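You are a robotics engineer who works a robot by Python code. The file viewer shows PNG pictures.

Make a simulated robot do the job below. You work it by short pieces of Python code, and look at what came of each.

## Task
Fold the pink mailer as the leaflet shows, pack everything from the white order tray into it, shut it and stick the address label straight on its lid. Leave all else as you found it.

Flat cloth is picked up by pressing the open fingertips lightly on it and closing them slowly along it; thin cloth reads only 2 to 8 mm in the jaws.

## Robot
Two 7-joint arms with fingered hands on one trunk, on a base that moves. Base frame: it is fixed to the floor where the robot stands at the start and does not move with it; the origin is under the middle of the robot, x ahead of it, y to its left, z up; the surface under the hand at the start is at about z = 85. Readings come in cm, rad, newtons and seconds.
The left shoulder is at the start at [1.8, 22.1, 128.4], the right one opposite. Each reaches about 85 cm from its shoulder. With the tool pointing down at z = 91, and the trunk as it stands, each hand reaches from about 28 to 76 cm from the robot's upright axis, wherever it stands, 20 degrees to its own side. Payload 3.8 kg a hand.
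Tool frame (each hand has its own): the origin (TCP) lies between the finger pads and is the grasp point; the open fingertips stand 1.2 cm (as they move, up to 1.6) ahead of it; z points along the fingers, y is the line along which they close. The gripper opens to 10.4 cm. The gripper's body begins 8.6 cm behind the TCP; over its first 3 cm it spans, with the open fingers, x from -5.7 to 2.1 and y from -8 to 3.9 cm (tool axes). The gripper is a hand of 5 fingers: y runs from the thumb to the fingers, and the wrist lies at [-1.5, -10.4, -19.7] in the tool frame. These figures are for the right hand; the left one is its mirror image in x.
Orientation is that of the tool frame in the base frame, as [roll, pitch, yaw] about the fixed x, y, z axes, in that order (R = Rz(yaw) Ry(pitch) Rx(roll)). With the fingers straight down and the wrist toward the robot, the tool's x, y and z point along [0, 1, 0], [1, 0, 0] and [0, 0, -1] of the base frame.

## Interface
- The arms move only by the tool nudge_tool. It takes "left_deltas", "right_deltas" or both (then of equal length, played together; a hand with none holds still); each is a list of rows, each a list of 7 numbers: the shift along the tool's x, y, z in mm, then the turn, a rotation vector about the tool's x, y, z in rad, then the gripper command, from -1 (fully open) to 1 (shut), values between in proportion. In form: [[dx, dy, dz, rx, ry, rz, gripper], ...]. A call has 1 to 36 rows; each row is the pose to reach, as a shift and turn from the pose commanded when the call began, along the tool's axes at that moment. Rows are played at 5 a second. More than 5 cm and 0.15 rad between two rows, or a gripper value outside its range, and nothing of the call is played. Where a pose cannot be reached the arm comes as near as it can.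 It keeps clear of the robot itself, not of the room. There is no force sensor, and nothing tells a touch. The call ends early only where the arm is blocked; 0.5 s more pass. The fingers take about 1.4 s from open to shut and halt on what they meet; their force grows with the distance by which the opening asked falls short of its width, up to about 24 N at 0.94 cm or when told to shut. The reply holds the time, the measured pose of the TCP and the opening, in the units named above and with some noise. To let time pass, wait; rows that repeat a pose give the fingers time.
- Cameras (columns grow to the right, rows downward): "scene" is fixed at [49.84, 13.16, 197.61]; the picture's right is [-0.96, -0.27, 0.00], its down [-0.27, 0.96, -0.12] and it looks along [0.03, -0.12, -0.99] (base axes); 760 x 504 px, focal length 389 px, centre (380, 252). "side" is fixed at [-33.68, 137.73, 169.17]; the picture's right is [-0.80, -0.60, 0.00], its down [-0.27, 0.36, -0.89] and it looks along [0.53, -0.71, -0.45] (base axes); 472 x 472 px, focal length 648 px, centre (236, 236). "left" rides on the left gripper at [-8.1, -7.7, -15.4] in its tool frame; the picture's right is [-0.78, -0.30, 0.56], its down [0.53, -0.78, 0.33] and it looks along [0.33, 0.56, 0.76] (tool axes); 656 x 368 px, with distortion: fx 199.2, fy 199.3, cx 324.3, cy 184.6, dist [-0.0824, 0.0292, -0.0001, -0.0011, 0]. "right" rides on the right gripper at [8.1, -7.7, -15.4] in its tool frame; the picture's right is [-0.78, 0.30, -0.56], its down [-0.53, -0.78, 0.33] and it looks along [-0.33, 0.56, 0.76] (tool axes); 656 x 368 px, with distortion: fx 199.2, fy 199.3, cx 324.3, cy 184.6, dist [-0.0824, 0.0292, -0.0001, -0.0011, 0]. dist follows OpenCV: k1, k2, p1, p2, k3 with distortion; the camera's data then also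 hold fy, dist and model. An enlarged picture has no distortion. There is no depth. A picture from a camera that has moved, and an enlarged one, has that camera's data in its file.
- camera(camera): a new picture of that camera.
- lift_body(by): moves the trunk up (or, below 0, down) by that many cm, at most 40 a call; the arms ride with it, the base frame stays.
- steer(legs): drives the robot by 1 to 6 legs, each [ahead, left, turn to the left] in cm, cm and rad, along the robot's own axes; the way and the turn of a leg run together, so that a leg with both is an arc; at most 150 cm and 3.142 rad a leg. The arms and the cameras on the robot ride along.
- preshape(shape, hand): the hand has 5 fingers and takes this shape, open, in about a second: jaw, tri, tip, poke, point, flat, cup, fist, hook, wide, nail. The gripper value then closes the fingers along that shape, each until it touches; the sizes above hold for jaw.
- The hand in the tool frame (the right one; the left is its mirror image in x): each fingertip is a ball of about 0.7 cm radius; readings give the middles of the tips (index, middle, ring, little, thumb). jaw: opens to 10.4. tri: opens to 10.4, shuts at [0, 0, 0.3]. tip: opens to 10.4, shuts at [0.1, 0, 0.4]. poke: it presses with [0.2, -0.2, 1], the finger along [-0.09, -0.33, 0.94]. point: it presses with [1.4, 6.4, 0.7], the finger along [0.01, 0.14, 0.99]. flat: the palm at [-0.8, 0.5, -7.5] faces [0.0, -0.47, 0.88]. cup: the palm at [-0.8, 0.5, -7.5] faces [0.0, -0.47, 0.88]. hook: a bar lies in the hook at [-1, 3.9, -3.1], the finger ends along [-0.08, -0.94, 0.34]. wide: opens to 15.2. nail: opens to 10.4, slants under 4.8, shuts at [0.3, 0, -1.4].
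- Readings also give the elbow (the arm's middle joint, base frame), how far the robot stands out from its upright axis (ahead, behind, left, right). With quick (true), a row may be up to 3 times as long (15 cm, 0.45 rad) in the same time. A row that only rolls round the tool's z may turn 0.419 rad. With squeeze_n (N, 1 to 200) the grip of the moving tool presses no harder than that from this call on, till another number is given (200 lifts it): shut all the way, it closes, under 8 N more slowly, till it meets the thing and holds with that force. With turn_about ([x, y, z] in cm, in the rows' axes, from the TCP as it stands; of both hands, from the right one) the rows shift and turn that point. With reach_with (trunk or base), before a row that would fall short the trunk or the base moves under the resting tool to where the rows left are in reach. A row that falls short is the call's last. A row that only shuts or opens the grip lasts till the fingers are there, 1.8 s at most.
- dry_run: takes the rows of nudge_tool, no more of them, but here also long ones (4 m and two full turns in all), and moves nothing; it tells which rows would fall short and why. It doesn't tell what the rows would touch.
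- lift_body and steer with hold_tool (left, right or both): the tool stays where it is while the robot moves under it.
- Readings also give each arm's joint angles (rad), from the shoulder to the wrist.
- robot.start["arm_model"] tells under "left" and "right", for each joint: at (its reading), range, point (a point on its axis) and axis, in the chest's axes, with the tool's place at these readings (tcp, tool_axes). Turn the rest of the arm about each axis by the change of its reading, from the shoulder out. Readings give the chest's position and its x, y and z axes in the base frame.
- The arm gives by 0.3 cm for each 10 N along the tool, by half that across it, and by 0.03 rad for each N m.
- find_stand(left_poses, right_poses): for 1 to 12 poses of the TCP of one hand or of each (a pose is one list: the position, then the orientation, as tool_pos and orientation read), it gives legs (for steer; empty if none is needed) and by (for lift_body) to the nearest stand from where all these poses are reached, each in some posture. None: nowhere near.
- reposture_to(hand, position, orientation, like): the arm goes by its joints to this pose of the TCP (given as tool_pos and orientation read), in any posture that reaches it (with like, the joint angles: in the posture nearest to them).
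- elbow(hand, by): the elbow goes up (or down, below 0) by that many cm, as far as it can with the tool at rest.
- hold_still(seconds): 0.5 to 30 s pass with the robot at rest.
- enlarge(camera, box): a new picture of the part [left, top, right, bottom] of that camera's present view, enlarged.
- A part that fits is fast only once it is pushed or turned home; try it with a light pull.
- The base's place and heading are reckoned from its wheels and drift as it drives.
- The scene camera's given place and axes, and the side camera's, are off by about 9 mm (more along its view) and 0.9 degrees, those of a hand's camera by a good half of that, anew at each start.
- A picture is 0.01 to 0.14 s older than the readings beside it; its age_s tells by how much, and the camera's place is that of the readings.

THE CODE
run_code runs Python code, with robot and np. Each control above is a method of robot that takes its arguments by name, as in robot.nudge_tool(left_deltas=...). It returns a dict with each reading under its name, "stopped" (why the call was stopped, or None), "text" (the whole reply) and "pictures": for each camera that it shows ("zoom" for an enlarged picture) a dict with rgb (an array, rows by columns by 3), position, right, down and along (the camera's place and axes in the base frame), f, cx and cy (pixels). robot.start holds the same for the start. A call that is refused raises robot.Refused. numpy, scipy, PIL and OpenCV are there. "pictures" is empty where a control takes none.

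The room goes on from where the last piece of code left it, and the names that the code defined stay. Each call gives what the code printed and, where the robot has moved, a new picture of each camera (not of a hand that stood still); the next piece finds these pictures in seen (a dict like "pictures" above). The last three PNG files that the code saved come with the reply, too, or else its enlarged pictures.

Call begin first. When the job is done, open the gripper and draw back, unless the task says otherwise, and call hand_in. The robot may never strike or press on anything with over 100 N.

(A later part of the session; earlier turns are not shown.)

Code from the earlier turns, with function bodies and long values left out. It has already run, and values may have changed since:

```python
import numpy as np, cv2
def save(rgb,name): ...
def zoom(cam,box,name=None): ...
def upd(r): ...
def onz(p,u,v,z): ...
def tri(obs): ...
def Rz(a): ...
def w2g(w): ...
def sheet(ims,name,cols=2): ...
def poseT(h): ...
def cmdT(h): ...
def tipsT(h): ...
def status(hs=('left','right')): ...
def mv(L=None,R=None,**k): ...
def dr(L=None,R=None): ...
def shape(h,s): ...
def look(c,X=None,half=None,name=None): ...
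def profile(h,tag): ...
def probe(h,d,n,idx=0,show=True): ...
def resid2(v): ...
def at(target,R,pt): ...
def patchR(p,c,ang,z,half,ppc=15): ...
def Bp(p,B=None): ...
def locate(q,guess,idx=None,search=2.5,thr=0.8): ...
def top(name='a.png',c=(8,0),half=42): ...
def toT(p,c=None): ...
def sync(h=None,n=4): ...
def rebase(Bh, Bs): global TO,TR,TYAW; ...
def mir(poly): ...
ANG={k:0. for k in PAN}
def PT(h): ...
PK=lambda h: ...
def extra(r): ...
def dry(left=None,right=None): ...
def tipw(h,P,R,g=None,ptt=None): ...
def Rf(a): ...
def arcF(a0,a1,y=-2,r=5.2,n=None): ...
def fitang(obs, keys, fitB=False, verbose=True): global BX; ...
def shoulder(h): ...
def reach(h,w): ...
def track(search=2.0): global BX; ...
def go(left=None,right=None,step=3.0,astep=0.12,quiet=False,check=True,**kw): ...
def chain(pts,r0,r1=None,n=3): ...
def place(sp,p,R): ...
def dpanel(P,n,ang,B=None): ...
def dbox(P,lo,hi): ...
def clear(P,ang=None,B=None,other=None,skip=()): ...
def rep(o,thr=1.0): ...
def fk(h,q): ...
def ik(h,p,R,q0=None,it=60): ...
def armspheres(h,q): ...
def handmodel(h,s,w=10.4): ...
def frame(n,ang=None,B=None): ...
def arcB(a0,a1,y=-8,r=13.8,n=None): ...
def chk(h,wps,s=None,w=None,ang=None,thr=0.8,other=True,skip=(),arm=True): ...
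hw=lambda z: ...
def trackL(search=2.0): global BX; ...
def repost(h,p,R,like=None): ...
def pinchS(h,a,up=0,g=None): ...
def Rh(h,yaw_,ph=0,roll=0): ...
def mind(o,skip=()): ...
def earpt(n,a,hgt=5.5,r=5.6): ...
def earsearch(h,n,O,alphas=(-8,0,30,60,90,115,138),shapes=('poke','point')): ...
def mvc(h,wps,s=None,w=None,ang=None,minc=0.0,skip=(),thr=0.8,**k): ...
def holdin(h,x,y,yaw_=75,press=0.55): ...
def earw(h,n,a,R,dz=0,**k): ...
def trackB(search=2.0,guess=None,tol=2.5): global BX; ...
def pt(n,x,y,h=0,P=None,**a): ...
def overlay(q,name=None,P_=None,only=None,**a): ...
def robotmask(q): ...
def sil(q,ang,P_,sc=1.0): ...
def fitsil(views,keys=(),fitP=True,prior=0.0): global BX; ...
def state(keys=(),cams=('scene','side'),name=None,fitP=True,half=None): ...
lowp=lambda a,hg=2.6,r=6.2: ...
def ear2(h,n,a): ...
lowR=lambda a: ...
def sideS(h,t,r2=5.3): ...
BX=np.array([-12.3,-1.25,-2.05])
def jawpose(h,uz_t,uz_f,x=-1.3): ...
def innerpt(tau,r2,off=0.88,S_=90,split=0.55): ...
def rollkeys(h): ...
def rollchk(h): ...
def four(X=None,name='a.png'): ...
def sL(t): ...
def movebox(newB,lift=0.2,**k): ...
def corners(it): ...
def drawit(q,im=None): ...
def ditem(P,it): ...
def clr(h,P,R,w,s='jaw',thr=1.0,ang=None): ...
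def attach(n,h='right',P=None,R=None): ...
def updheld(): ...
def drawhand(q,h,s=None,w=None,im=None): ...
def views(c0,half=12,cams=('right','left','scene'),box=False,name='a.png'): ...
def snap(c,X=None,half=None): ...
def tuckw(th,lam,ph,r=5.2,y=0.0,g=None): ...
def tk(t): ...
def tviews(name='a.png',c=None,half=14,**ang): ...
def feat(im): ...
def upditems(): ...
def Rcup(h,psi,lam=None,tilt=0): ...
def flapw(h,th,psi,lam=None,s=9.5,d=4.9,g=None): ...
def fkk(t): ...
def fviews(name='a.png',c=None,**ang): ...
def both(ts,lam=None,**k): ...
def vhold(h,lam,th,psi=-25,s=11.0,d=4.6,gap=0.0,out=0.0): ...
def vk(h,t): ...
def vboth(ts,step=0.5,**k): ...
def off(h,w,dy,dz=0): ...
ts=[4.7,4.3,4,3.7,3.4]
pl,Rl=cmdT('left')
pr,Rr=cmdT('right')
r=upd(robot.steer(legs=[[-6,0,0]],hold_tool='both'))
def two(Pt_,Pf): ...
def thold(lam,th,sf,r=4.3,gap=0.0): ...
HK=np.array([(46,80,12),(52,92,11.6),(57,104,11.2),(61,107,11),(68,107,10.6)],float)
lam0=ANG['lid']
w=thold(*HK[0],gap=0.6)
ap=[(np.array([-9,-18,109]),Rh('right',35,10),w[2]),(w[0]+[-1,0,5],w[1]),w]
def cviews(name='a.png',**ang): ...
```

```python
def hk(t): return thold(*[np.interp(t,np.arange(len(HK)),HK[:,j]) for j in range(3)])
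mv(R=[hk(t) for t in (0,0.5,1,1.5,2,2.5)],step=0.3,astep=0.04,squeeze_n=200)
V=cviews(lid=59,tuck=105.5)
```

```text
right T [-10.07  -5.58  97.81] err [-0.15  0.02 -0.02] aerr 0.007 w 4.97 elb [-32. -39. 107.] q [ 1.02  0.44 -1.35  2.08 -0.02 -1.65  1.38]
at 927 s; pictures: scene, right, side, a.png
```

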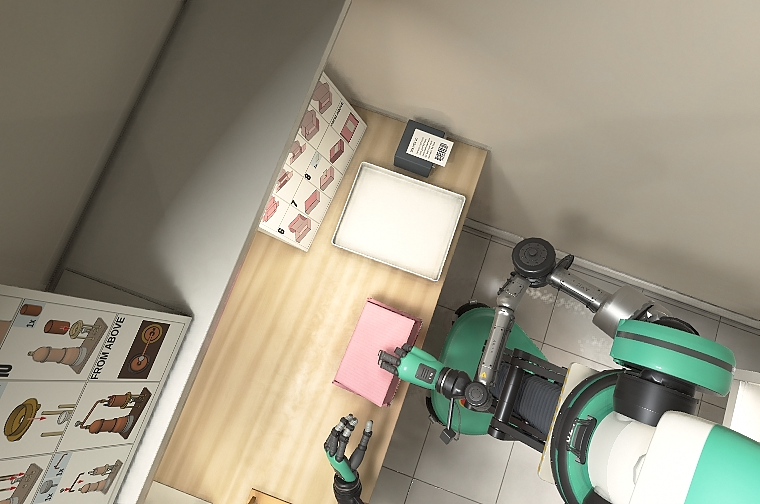

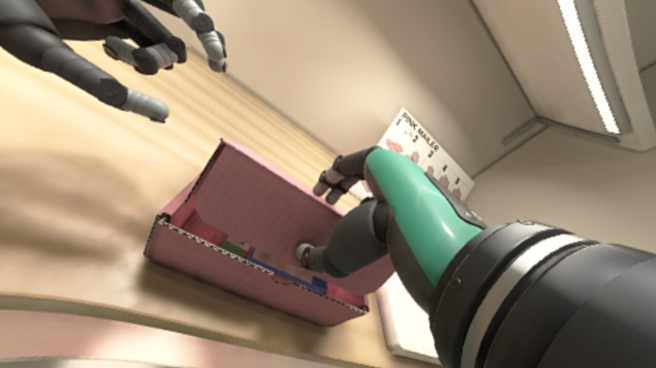

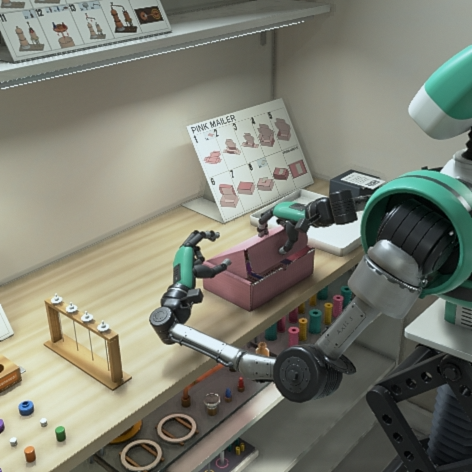

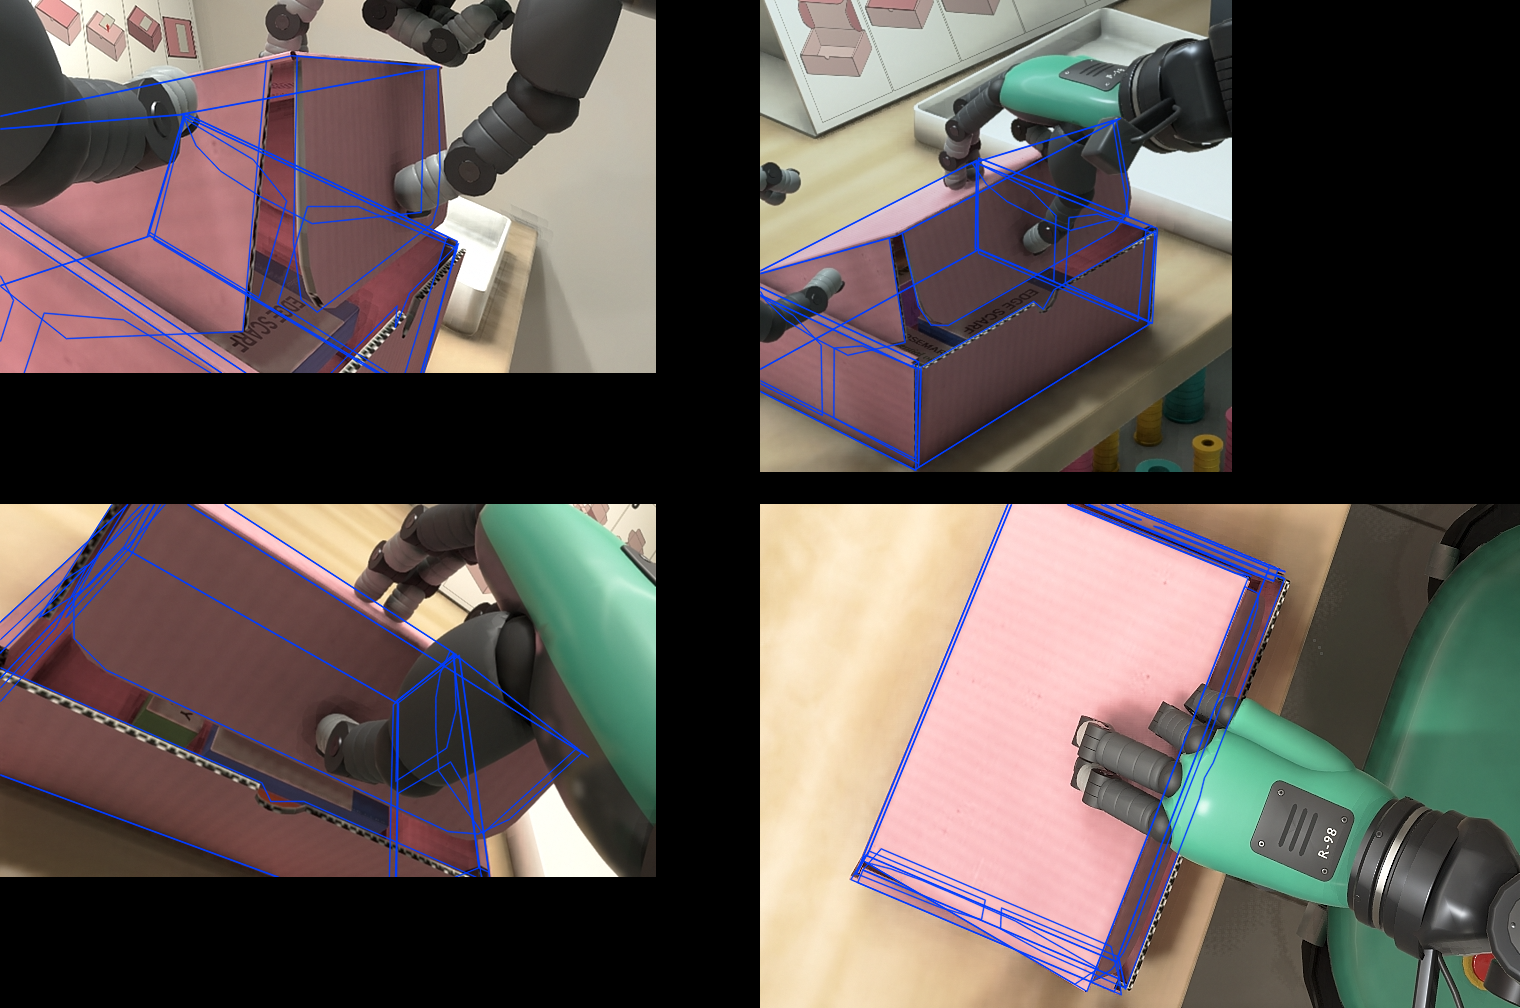

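```python
mv(R=[hk(t) for t in (3,3.33,3.66,4)],step=0.3,astep=0.04,squeeze_n=200)
V=cviews('b.png',lid=68,tuck=107)
def press(lam,sf,tx,tz): return two(Bp([tx,0,tz]),pt('lid',15+sf,0,-0.9,lid=lam))
PKs=[(68.5,10.6,-8.6,94.1),(70,10.8,-9.3,94.4),(75,11.3,-9.8,94.5),(80,11.8,-10.2,94.5)]
for k in PKs: w=press(*k); print(w[0].round(1),round((1-w[2])*5.2,1),round(np.degrees(np.arcsin(w[1][2,1]))))
mv(R=[press(*k) for k in PKs],step=0.3,astep=0.04,squeeze_n=200)
V=cviews(lid=80,tuck=96)
```

```text
right T [-10.28  -5.57  95.77] err [0.03 0.01 0.01] aerr 0.005 w 5.15 elb [-33. -39. 105.] q [ 0.98  0.46 -1.45  2.08 -0.22 -1.61  1.46]
[-10.8  -5.6  95.9] 5.8 24
[-11.3  -5.5  96. ] 6.0 19
[-11.9  -5.5  95.6] 5.5 14
[-12.5  -5.5  95.2] 4.9 7
right T [-12.37  -5.42  95.08] err [ 0.11  0.08 -0.15] aerr 0.008 w 4.7 elb [-33. -38. 106.] q [ 0.98  0.41 -1.24  2.03  0.26 -1.7   1.3 ]
at 932 s; pictures: scene, right, side, b.png, a.png
```

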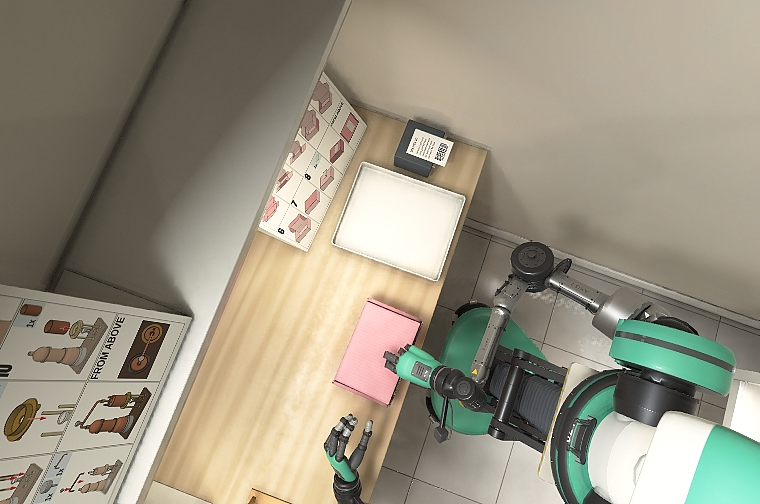

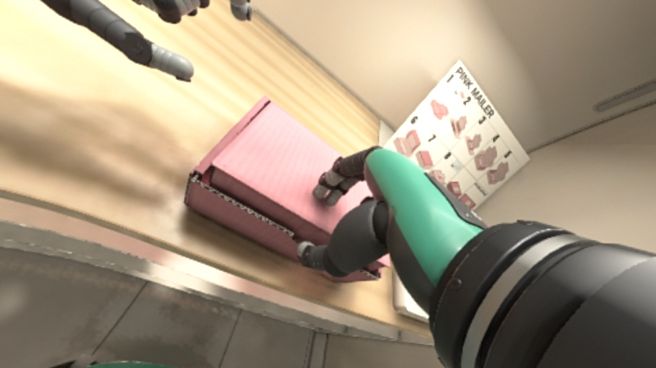

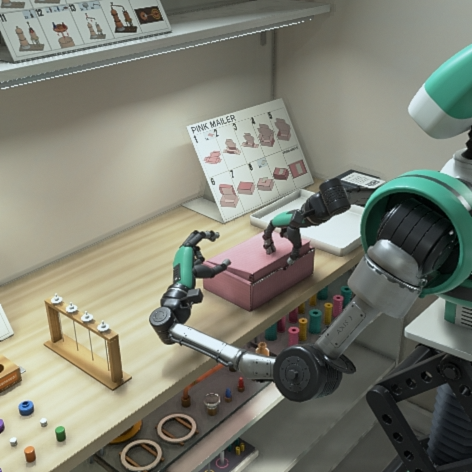

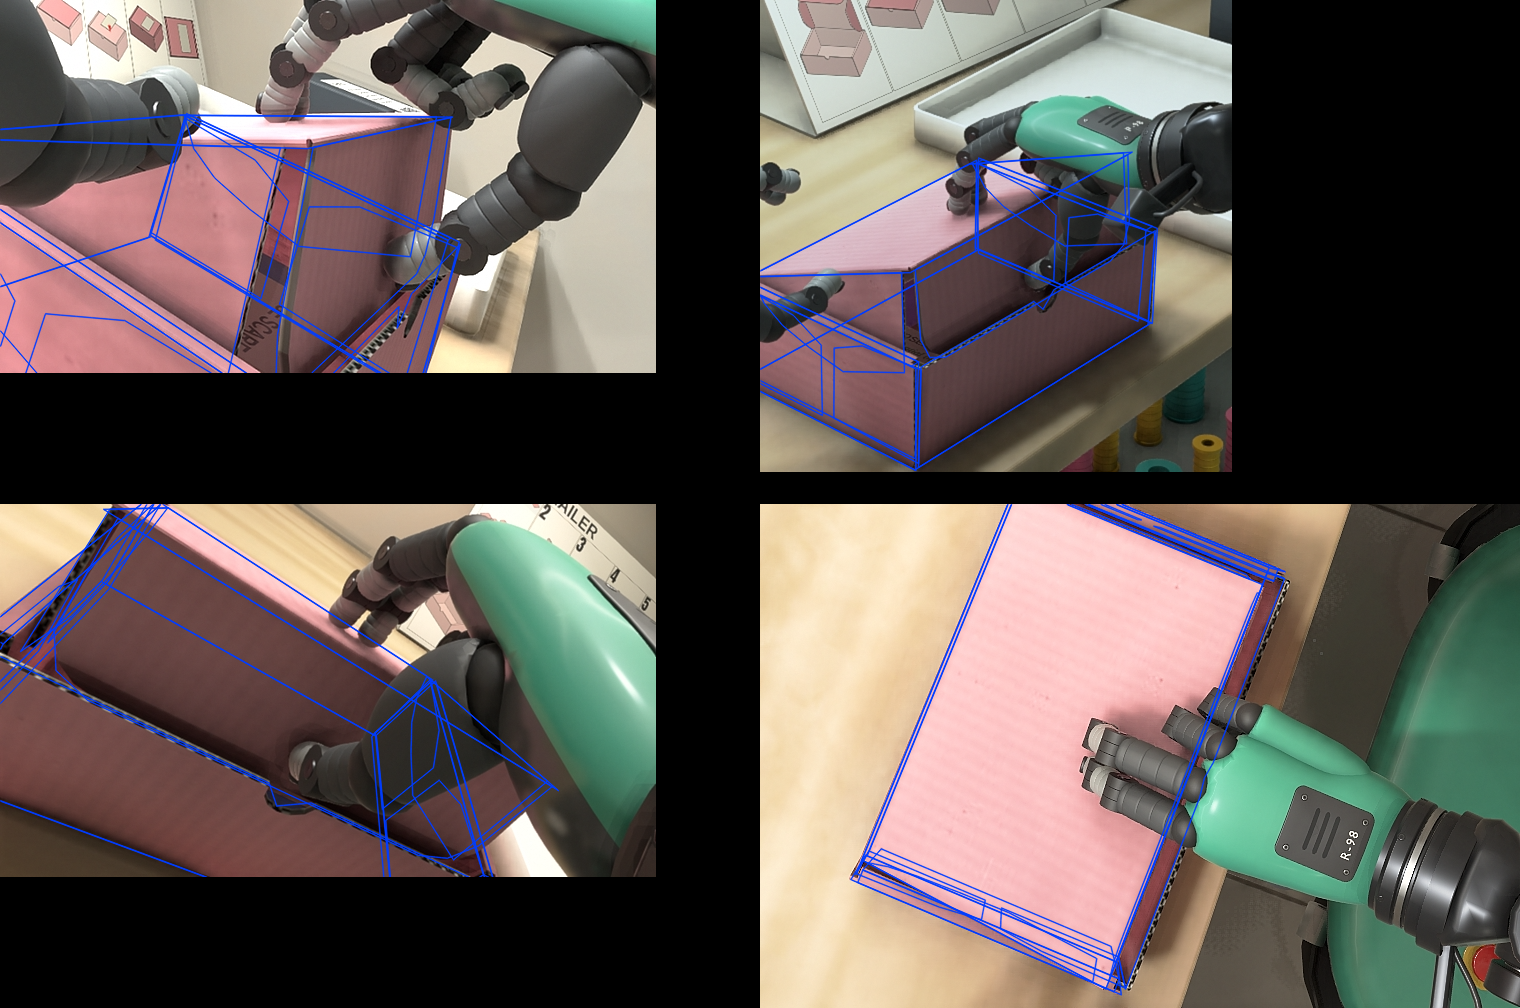

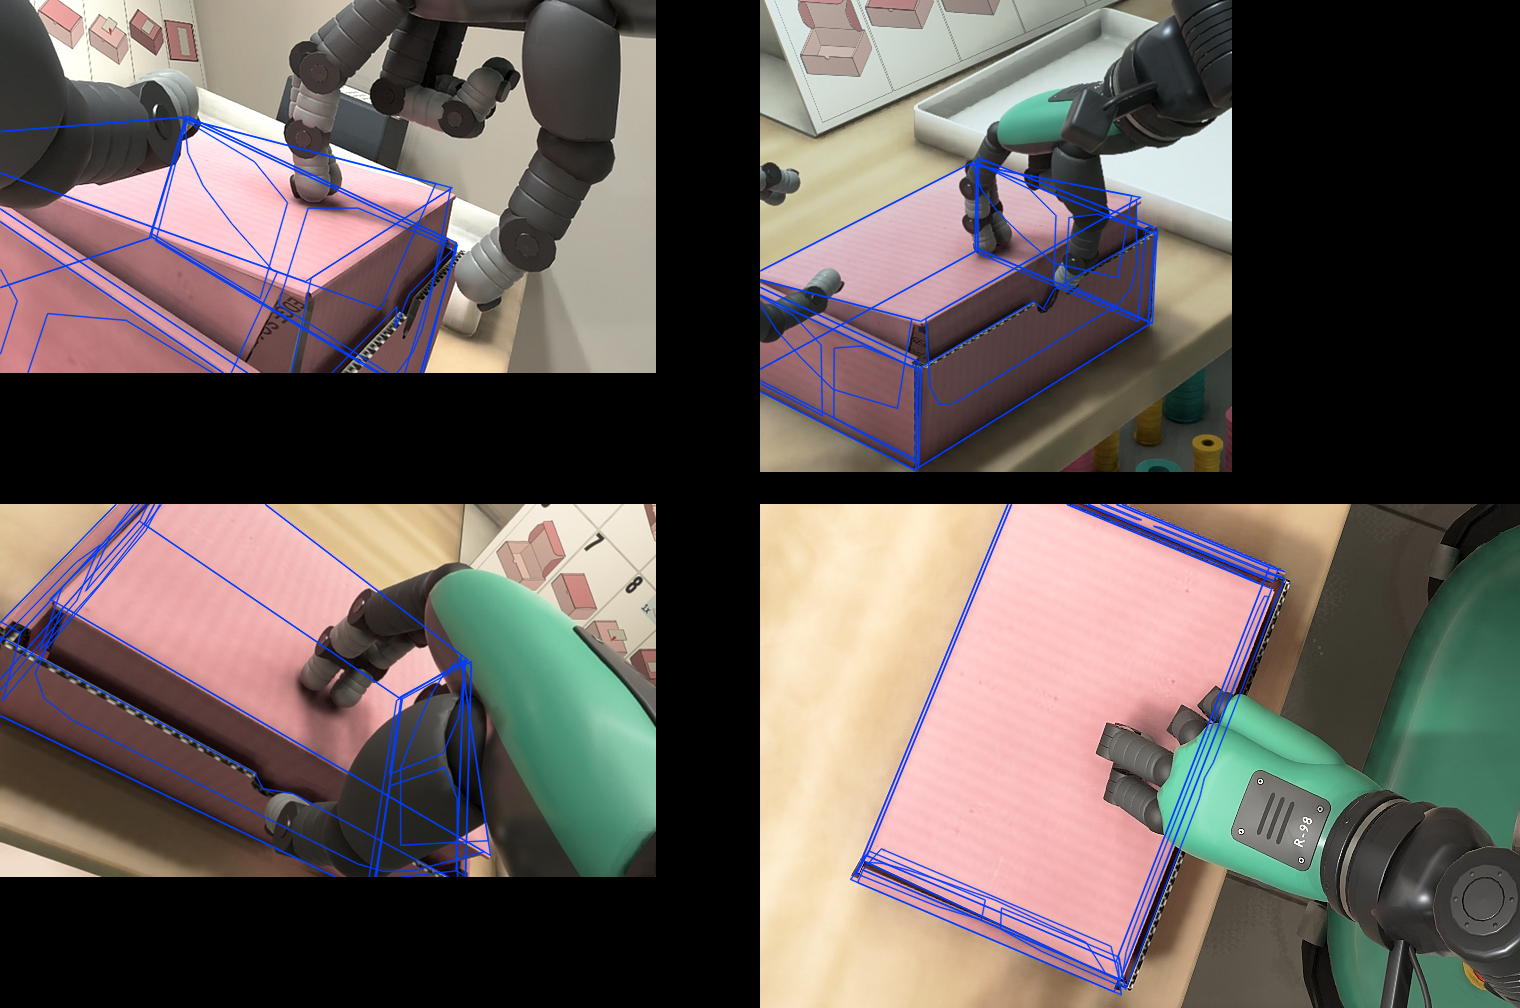

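```python
def press2(lam,sf=12.2):
    Pf=pt('lid',15+sf,0,-0.9,lid=lam); R=Rh('right',0,5); return two(Pf-6.4*R[:,1],Pf)
mv(R=[press2(83),press2(86)],step=0.3,squeeze_n=200); print(tipsT('right')[:2,2])
for lam in (88,89.5,91):
    mv(R=[press2(lam)],step=0.2); print(lam,tipsT('right')[:2,2])
V=cviews(lid=90,tuck=88)
```

```text
right T [-13.12  -5.49  94.01] err [-0.03 -0.02 -0.15] aerr 0.002 w 4.96 elb [-33. -38. 105.] q [ 0.96  0.41 -1.23  2.02  0.28 -1.7   1.3 ]
[93.87 94.05]
right T [-13.09  -5.45  93.65] err [ 0.05  0.01 -0.08] aerr 0.002 w 4.88 elb [-33. -38. 106.] q [ 0.97  0.41 -1.25  2.02  0.28 -1.69  1.31]
88 [93.51 93.54]
right T [-13.19  -5.37  93.49] err [-0.02  0.1   0.08] aerr 0.002 w 4.99 elb [-33. -38. 105.] q [ 0.97  0.41 -1.25  2.02  0.28 -1.68  1.32]
89.5 [93.38 93.33]
right T [-13.27  -5.46  93.14] err [-0.08  0.01  0.05] aerr 0.004 w 4.94 elb [-33. -38. 105.] q [ 0.96  0.41 -1.26  2.02  0.27 -1.68  1.32]
91 [93.04 92.99]
at 936 s; pictures: scene, right, side, a.png
```

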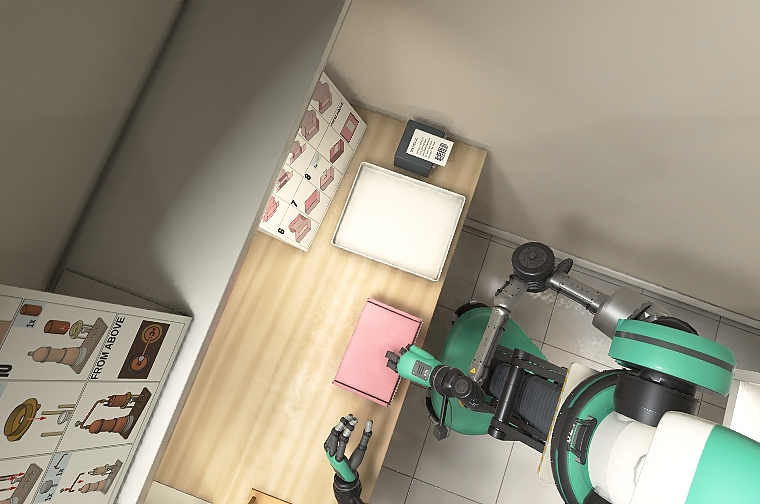

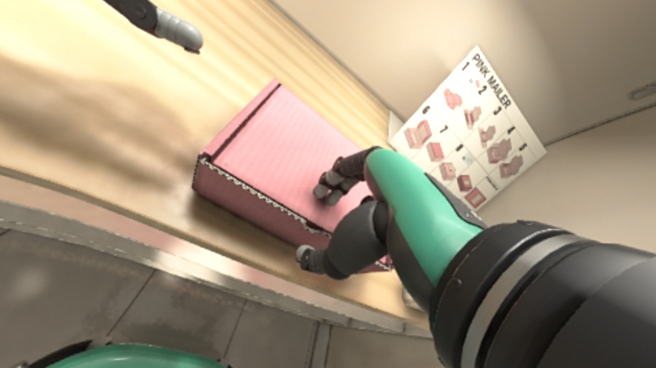

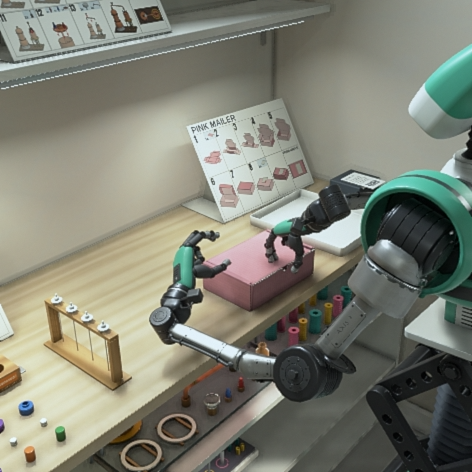

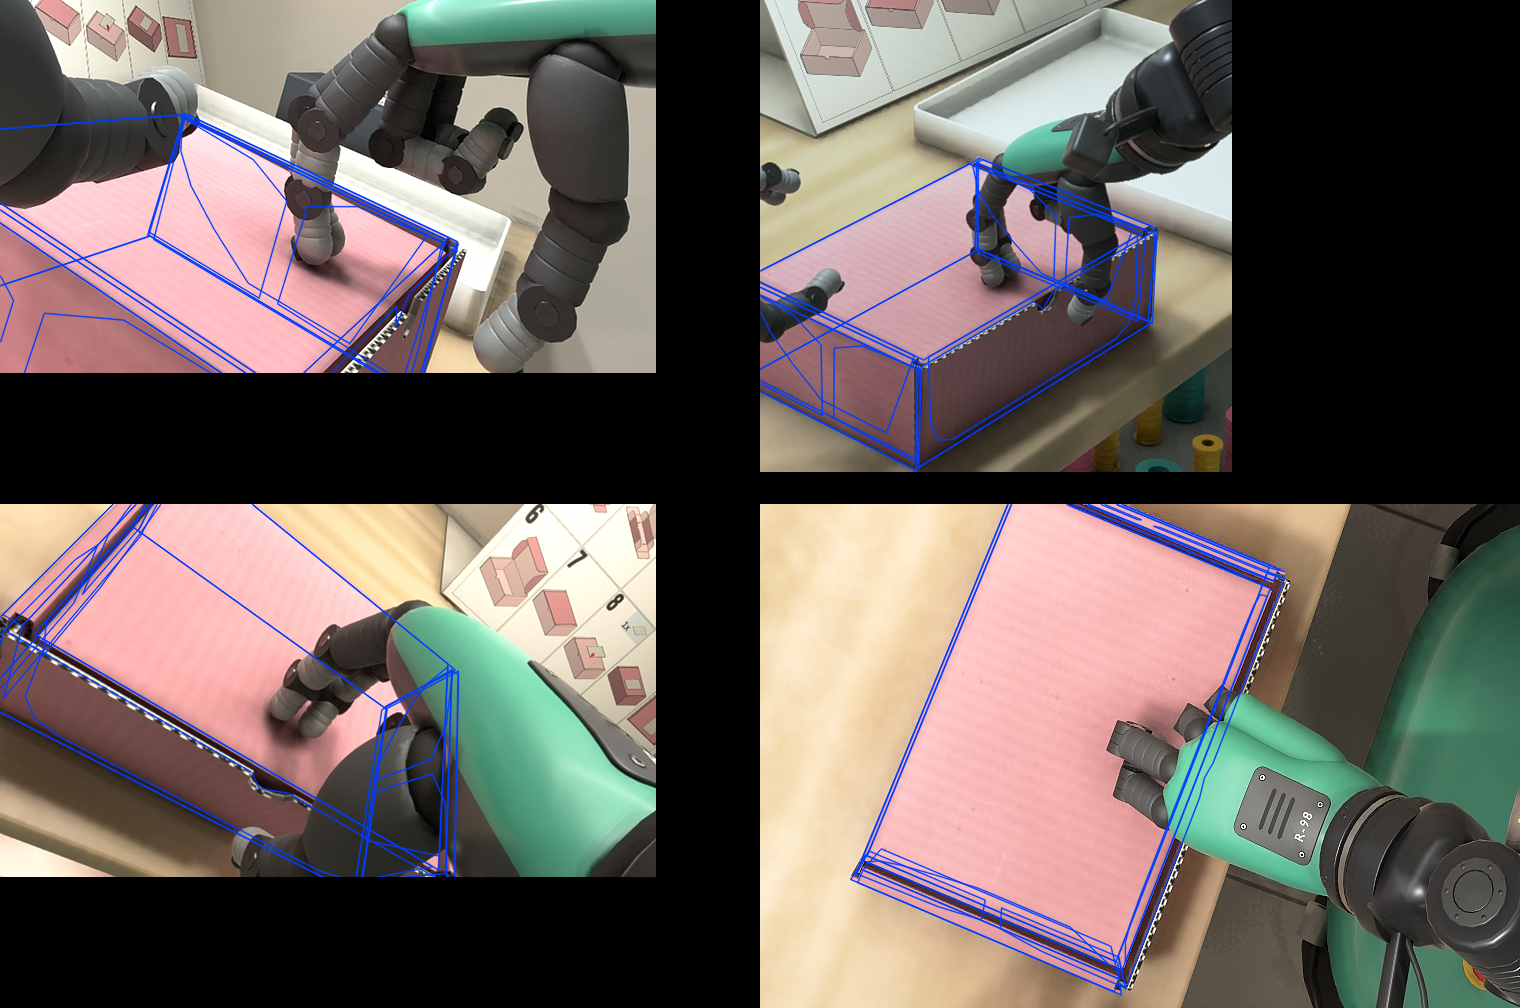

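```python
mv(R=[press2(92)],step=0.2); print(tipsT('right')[:2,2])
upd(robot.hold_still(seconds=4)); status(['right'])
w=press2(92)
mv(R=[(w[0]+[0,0,0.8],w[1]),(w[0]+[0,0,2.5],w[1])],step=0.25)
mv(R=[(w[0]+[-2,-3,8],w[1])],step=1.5)
upd(robot.hold_still(seconds=3))
def shutviews(name='a.png'):
    V=[look('side',Bp([-4,0,91]),15),look('left',Bp([-4,4,92]),12),look('right',Bp([-6,2,92]),13),look('scene',Bp([0,0,92]),21)]
    sheet(V,name); return V
V0=shutviews()
```

```text
right T [-13.14  -5.53  93.08] err [ 0.06 -0.06  0.2 ] aerr 0.010 w 4.94 elb [-33. -38. 105.] q [ 0.96  0.41 -1.26  2.01  0.26 -1.68  1.32]
[92.98 92.95]
right T [-13.13  -5.56  93.08] err [ 0.08 -0.09  0.2 ] aerr 0.012 w 4.94 elb [-33. -38. 105.] q [ 0.96  0.41 -1.26  2.01  0.26 -1.68  1.32]
right T [-13.23  -5.42  95.22] err [-0.02  0.04 -0.16] aerr 0.003 w 4.95 elb [-33. -38. 106.] q [ 0.98  0.4  -1.22  2.04  0.3  -1.72  1.3 ]
right T [-15.24  -8.5  100.82] err [-0.04 -0.03 -0.06] aerr 0.003 w 4.95 elb [-32. -40. 107.] q [ 1.03  0.48 -1.12  2.2   0.42 -1.85  1.27]
at 948 s; pictures: scene, right, side, a.png
```

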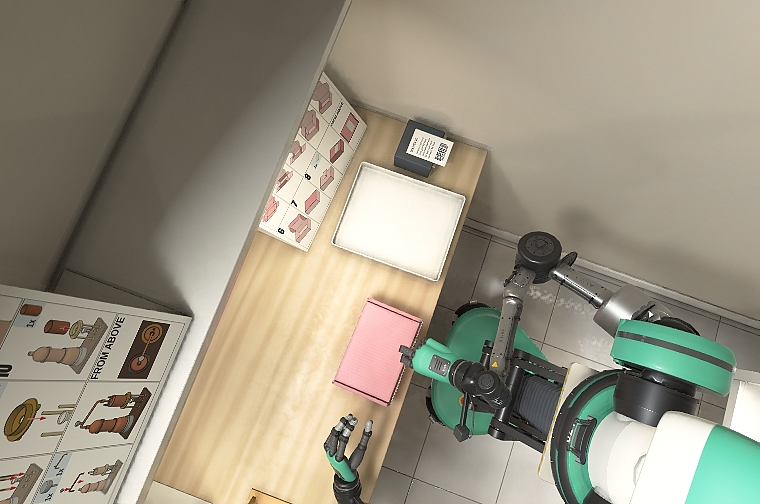

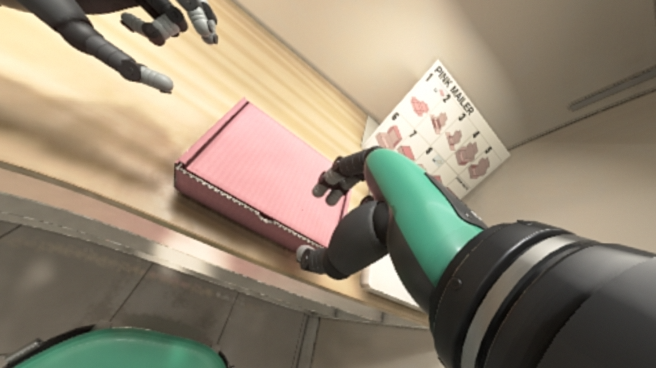

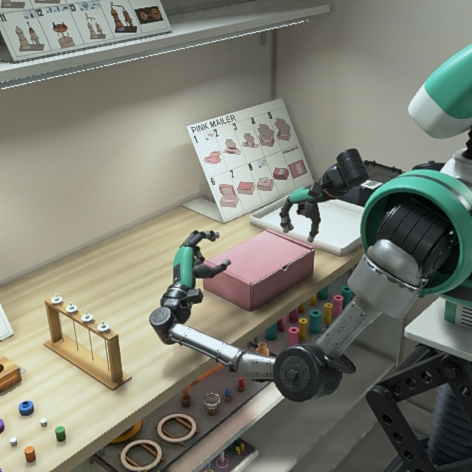

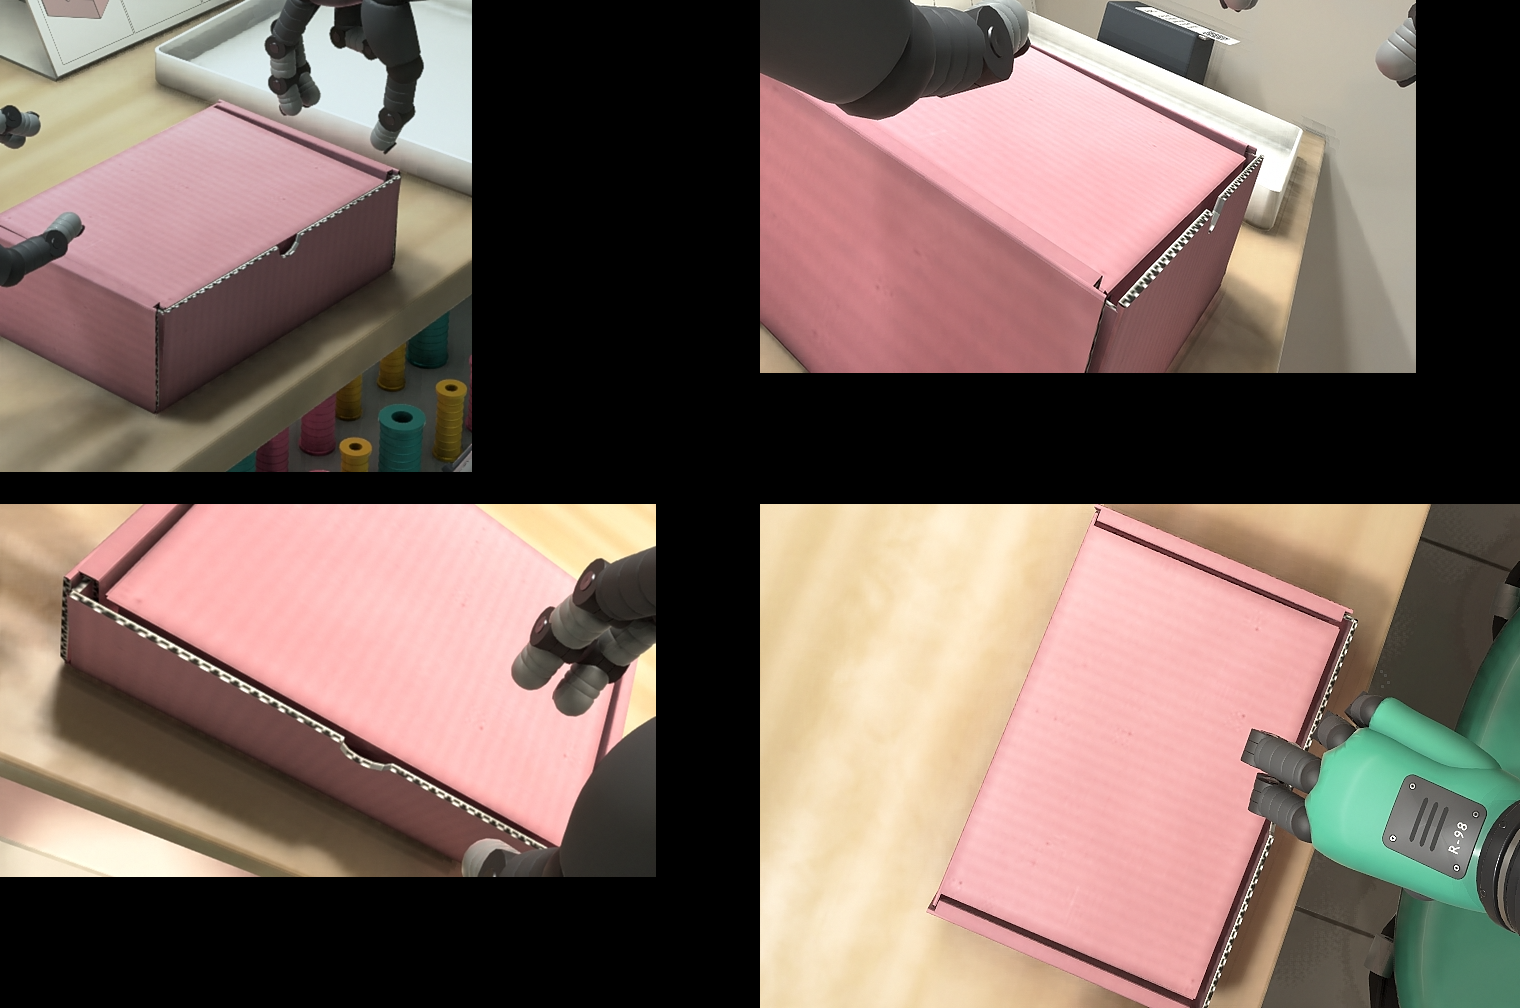

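```python
ANG.update(lid=90.5,tuck=87,F=87.5); MASKIT=False
Ls=look('scene',[1,-62,93],11); Ld=look('side',[1,-62,92],9); Ll=look('left',[0,-62,92],11)
sheet([Ls,Ld,Ll],'a.png')
```

```text
at 948 s; pictures: a.png
```

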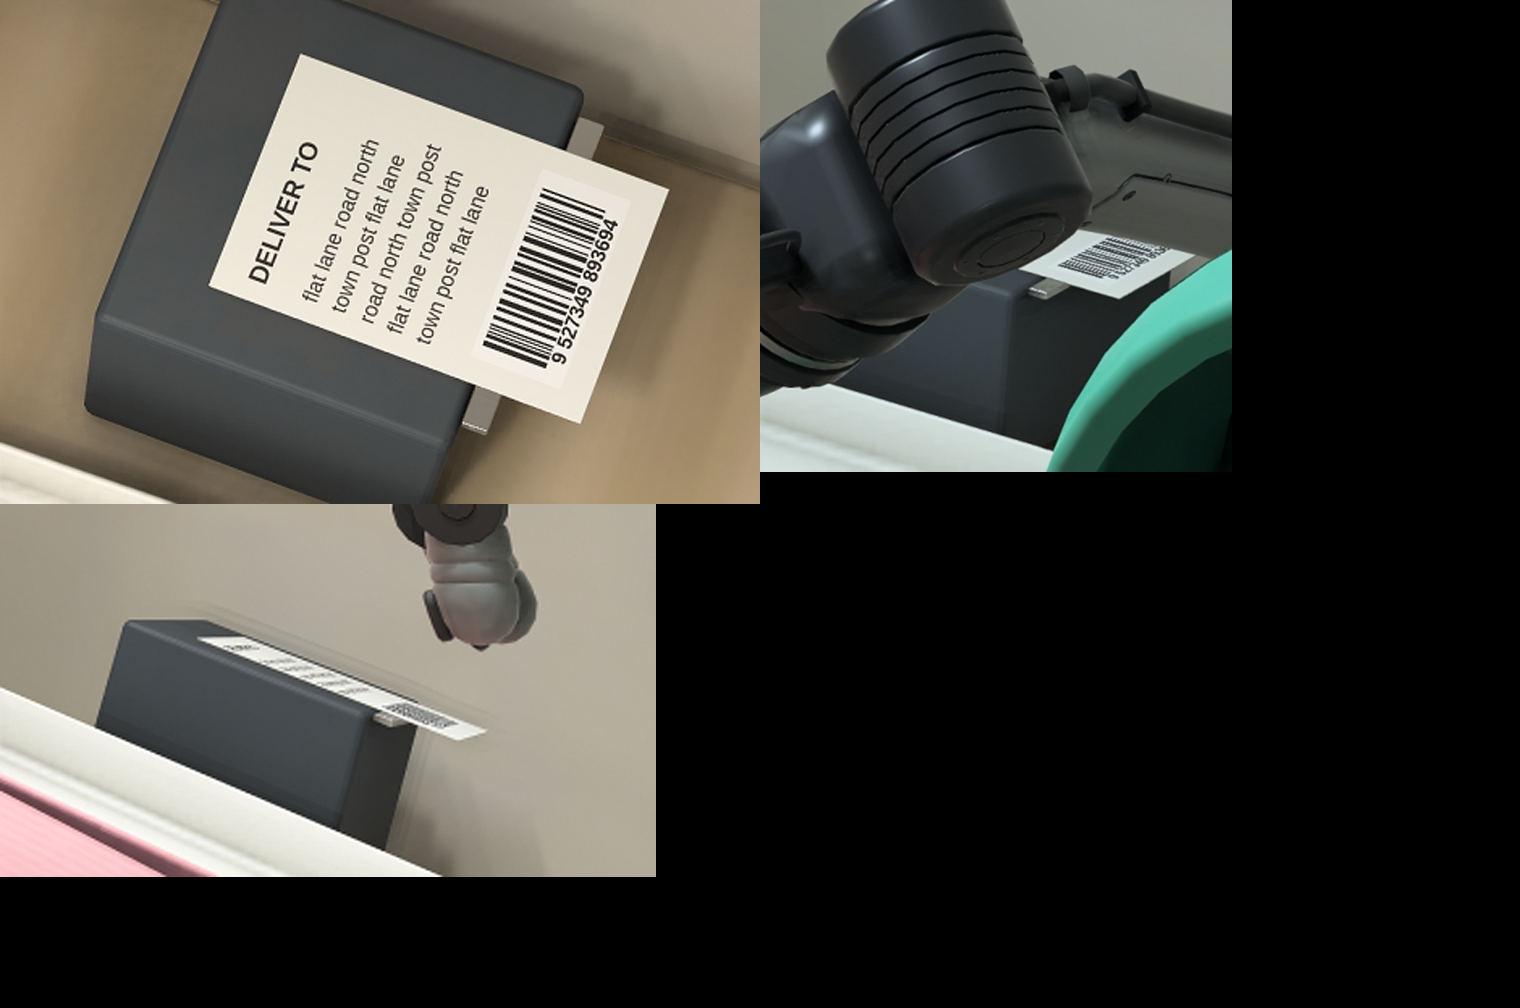

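```python
print(tri([(Ls,580,423),(Ld,1120-760,298),(Ll,460,740-504)]))
print(tri([(Ls,669,189),(Ll,487,731-504)]))
print(tri([(Ls,209,286),(Ll,198,637-504)]))
print('lip',tri([(Ls,487,430),(Ld,1047-760,293),(Ll,392,723-504)]))
X,_=tri([(Ls,580,423),(Ld,1120-760,298),(Ll,460,740-504)]); z=X[2]
LC=np.array([onz(Ls,u,v,z) for u,v in((580,423),(669,189),(300,54),(209,286))]); print(LC.round(2),[round(np.linalg.norm(LC[i]-LC[(i+1)%4]),2) for i in range(4)])
d=LC[3]+LC[2]-LC[0]-LC[1]; print(np.degrees(np.arctan2(d[1],d[0])),LC.mean(0))
print([onz(Ls,u,v,z-0.1).round(2) for u,v in((487,430),(604,126),(584,92),(440,440),(98,315))])
```

```text
(array([ -5.92, -59.26,  92.46]), [0.07018285745901862, 0.1312648579724877, 0.08288476006099688])
(array([ -6.08, -66.97,  92.41]), [0.05072794195219911, 0.05072794195219321])
(array([  5.45, -59.57,  92.48]), [0.011882282917981173, 0.011882282917982656])
lip (array([ -3.43, -58.23,  92.27]), [0.08952875954113196, 0.13273948573764163, 0.06768470075172034])
[[ -5.95 -59.33  92.46]
 [ -6.12 -66.96  92.46]
 [  5.32 -67.19  92.46]
 [  5.46 -59.57  92.46]] [np.float64(7.62), np.float64(11.45), np.float64(7.62), np.float64(11.41)]
-1.1947620161653294 [ -0.32 -63.26  92.46]
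[array([ -3.5 , -58.26,  92.36]), array([ -3.74, -68.19,  92.36]), array([ -2.85, -68.99,  92.36]), array([ -2.32, -57.51,  92.36]), array([  8.2 , -57.68,  92.36])]
at 948 s; pictures: none, as the robot has not moved
```

```python
status()
print(BX, LC)
import inspect
```

```text
left T [ -6.97  10.02 100.9 ] err [-0.08  0.06 -0.01] aerr 0.000 w 4.7 elb [-44.  29.  98.] q [ 0.37  0.45 -0.1   1.25  2.45 -1.28 -0.88]
right T [-15.22  -8.48 100.79] err [-0.01 -0.01 -0.09] aerr 0.002 w 4.95 elb [-32. -40. 107.] q [ 1.03  0.48 -1.12  2.2   0.42 -1.85  1.27]
[-5.43 -5.79 -2.36] [[ -5.95 -59.33  92.46]
 [ -6.12 -66.96  92.46]
 [  5.32 -67.19  92.46]
 [  5.46 -59.57  92.46]]
at 948 s; pictures: none, as the robot has not moved
```

```python
a=look('scene',(0,-60,92),14)
b=look('side',(0,-62,90),12)
c=look('scene',(-5,-6,92),18)
d=look('right')
sheet([a,b,c,d],'s1.png')
q=look('scene',name='sc.png')
q=look('side',name='sd.png')
```

```text
at 948 s; pictures: s1.png, sc.png, sd.png
```

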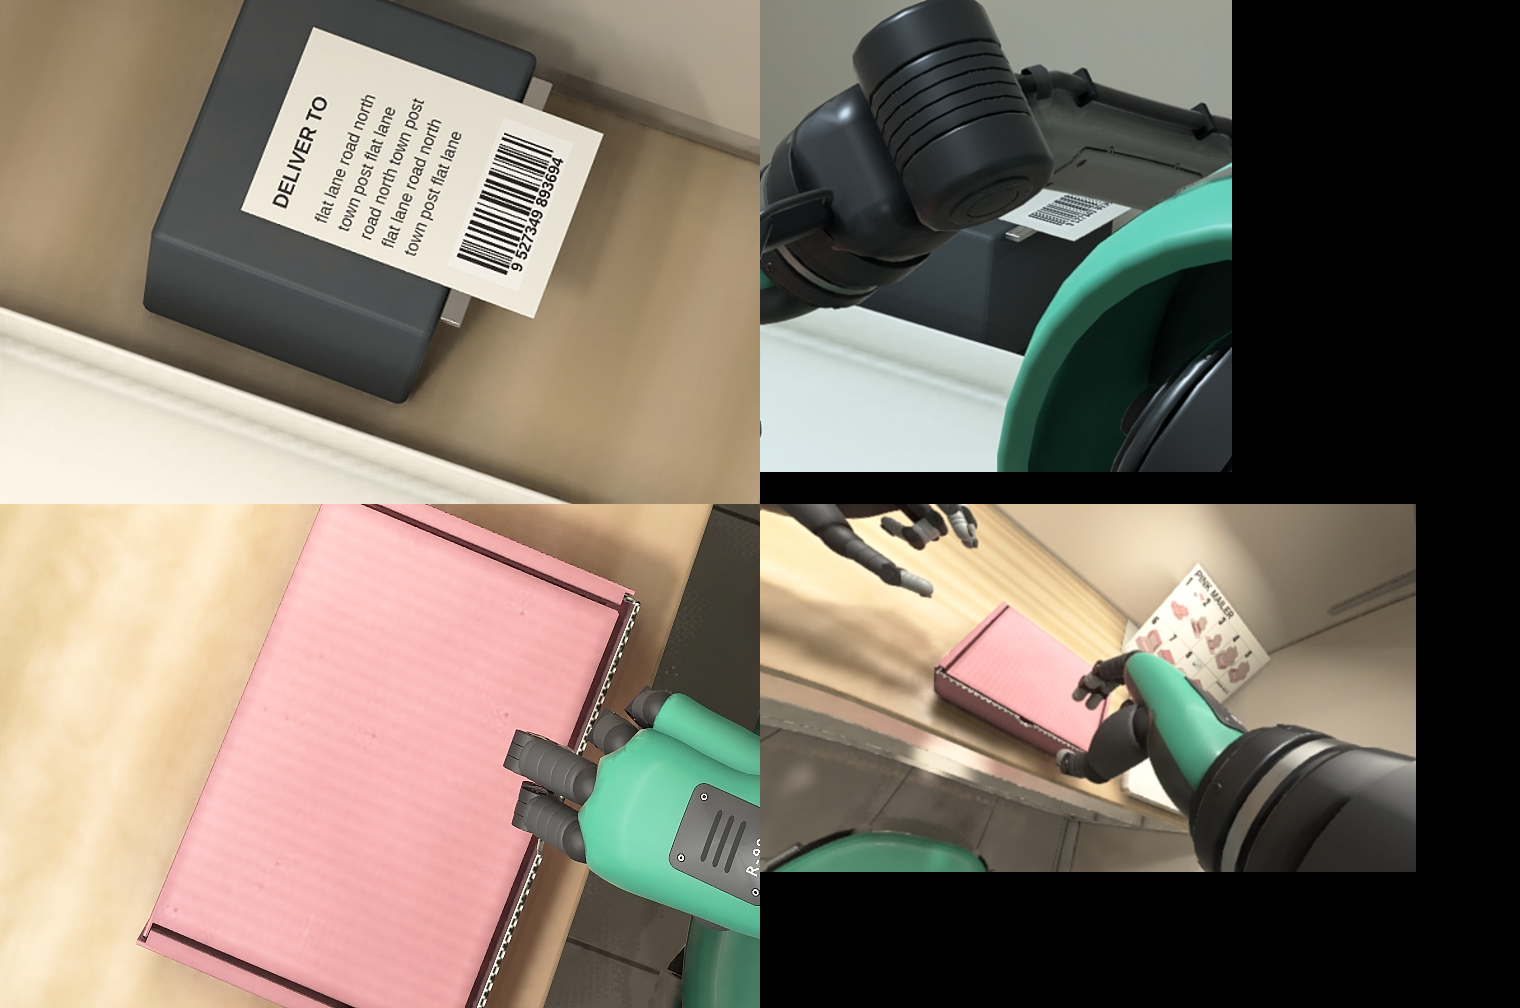

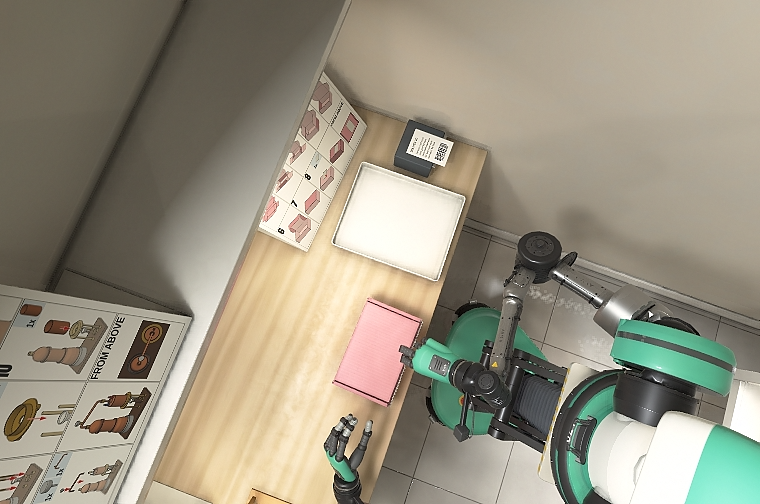

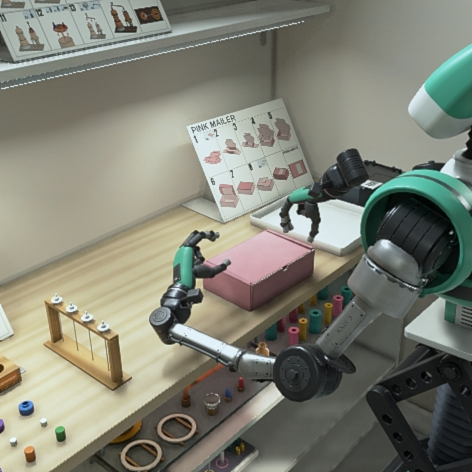

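```python
p=zoom('scene',[300,100,380,153],'lf1.png')
p=zoom('side',[240,150,320,200],'lf2.png')
```

```text
at 948 s; pictures: lf1.png, lf2.png
```

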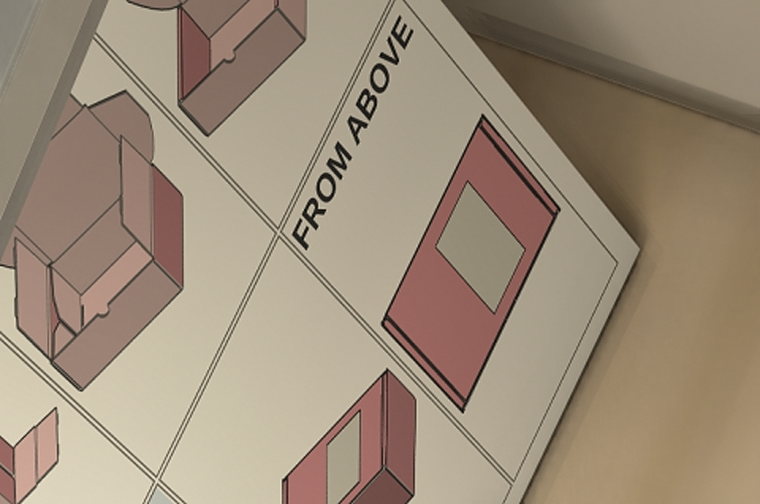

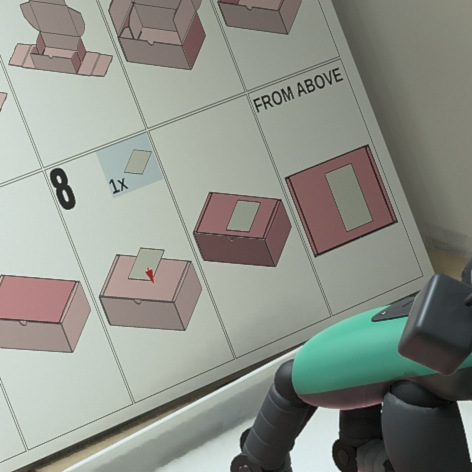

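```python
p=zoom('scene',[325,106,375,147],None)
im=np.asarray(p['rgb']).astype(np.uint8); save(im,'lf1.png'); print(im.shape)
p2=zoom('side',[280,160,315,182],None)
im2=np.asarray(p2['rgb']).astype(np.uint8); save(im2,'lf2.png'); print(im2.shape)
```

```text
(504, 760, 3)
(472, 472, 3)
at 948 s; pictures: lf1.png, lf2.png
```

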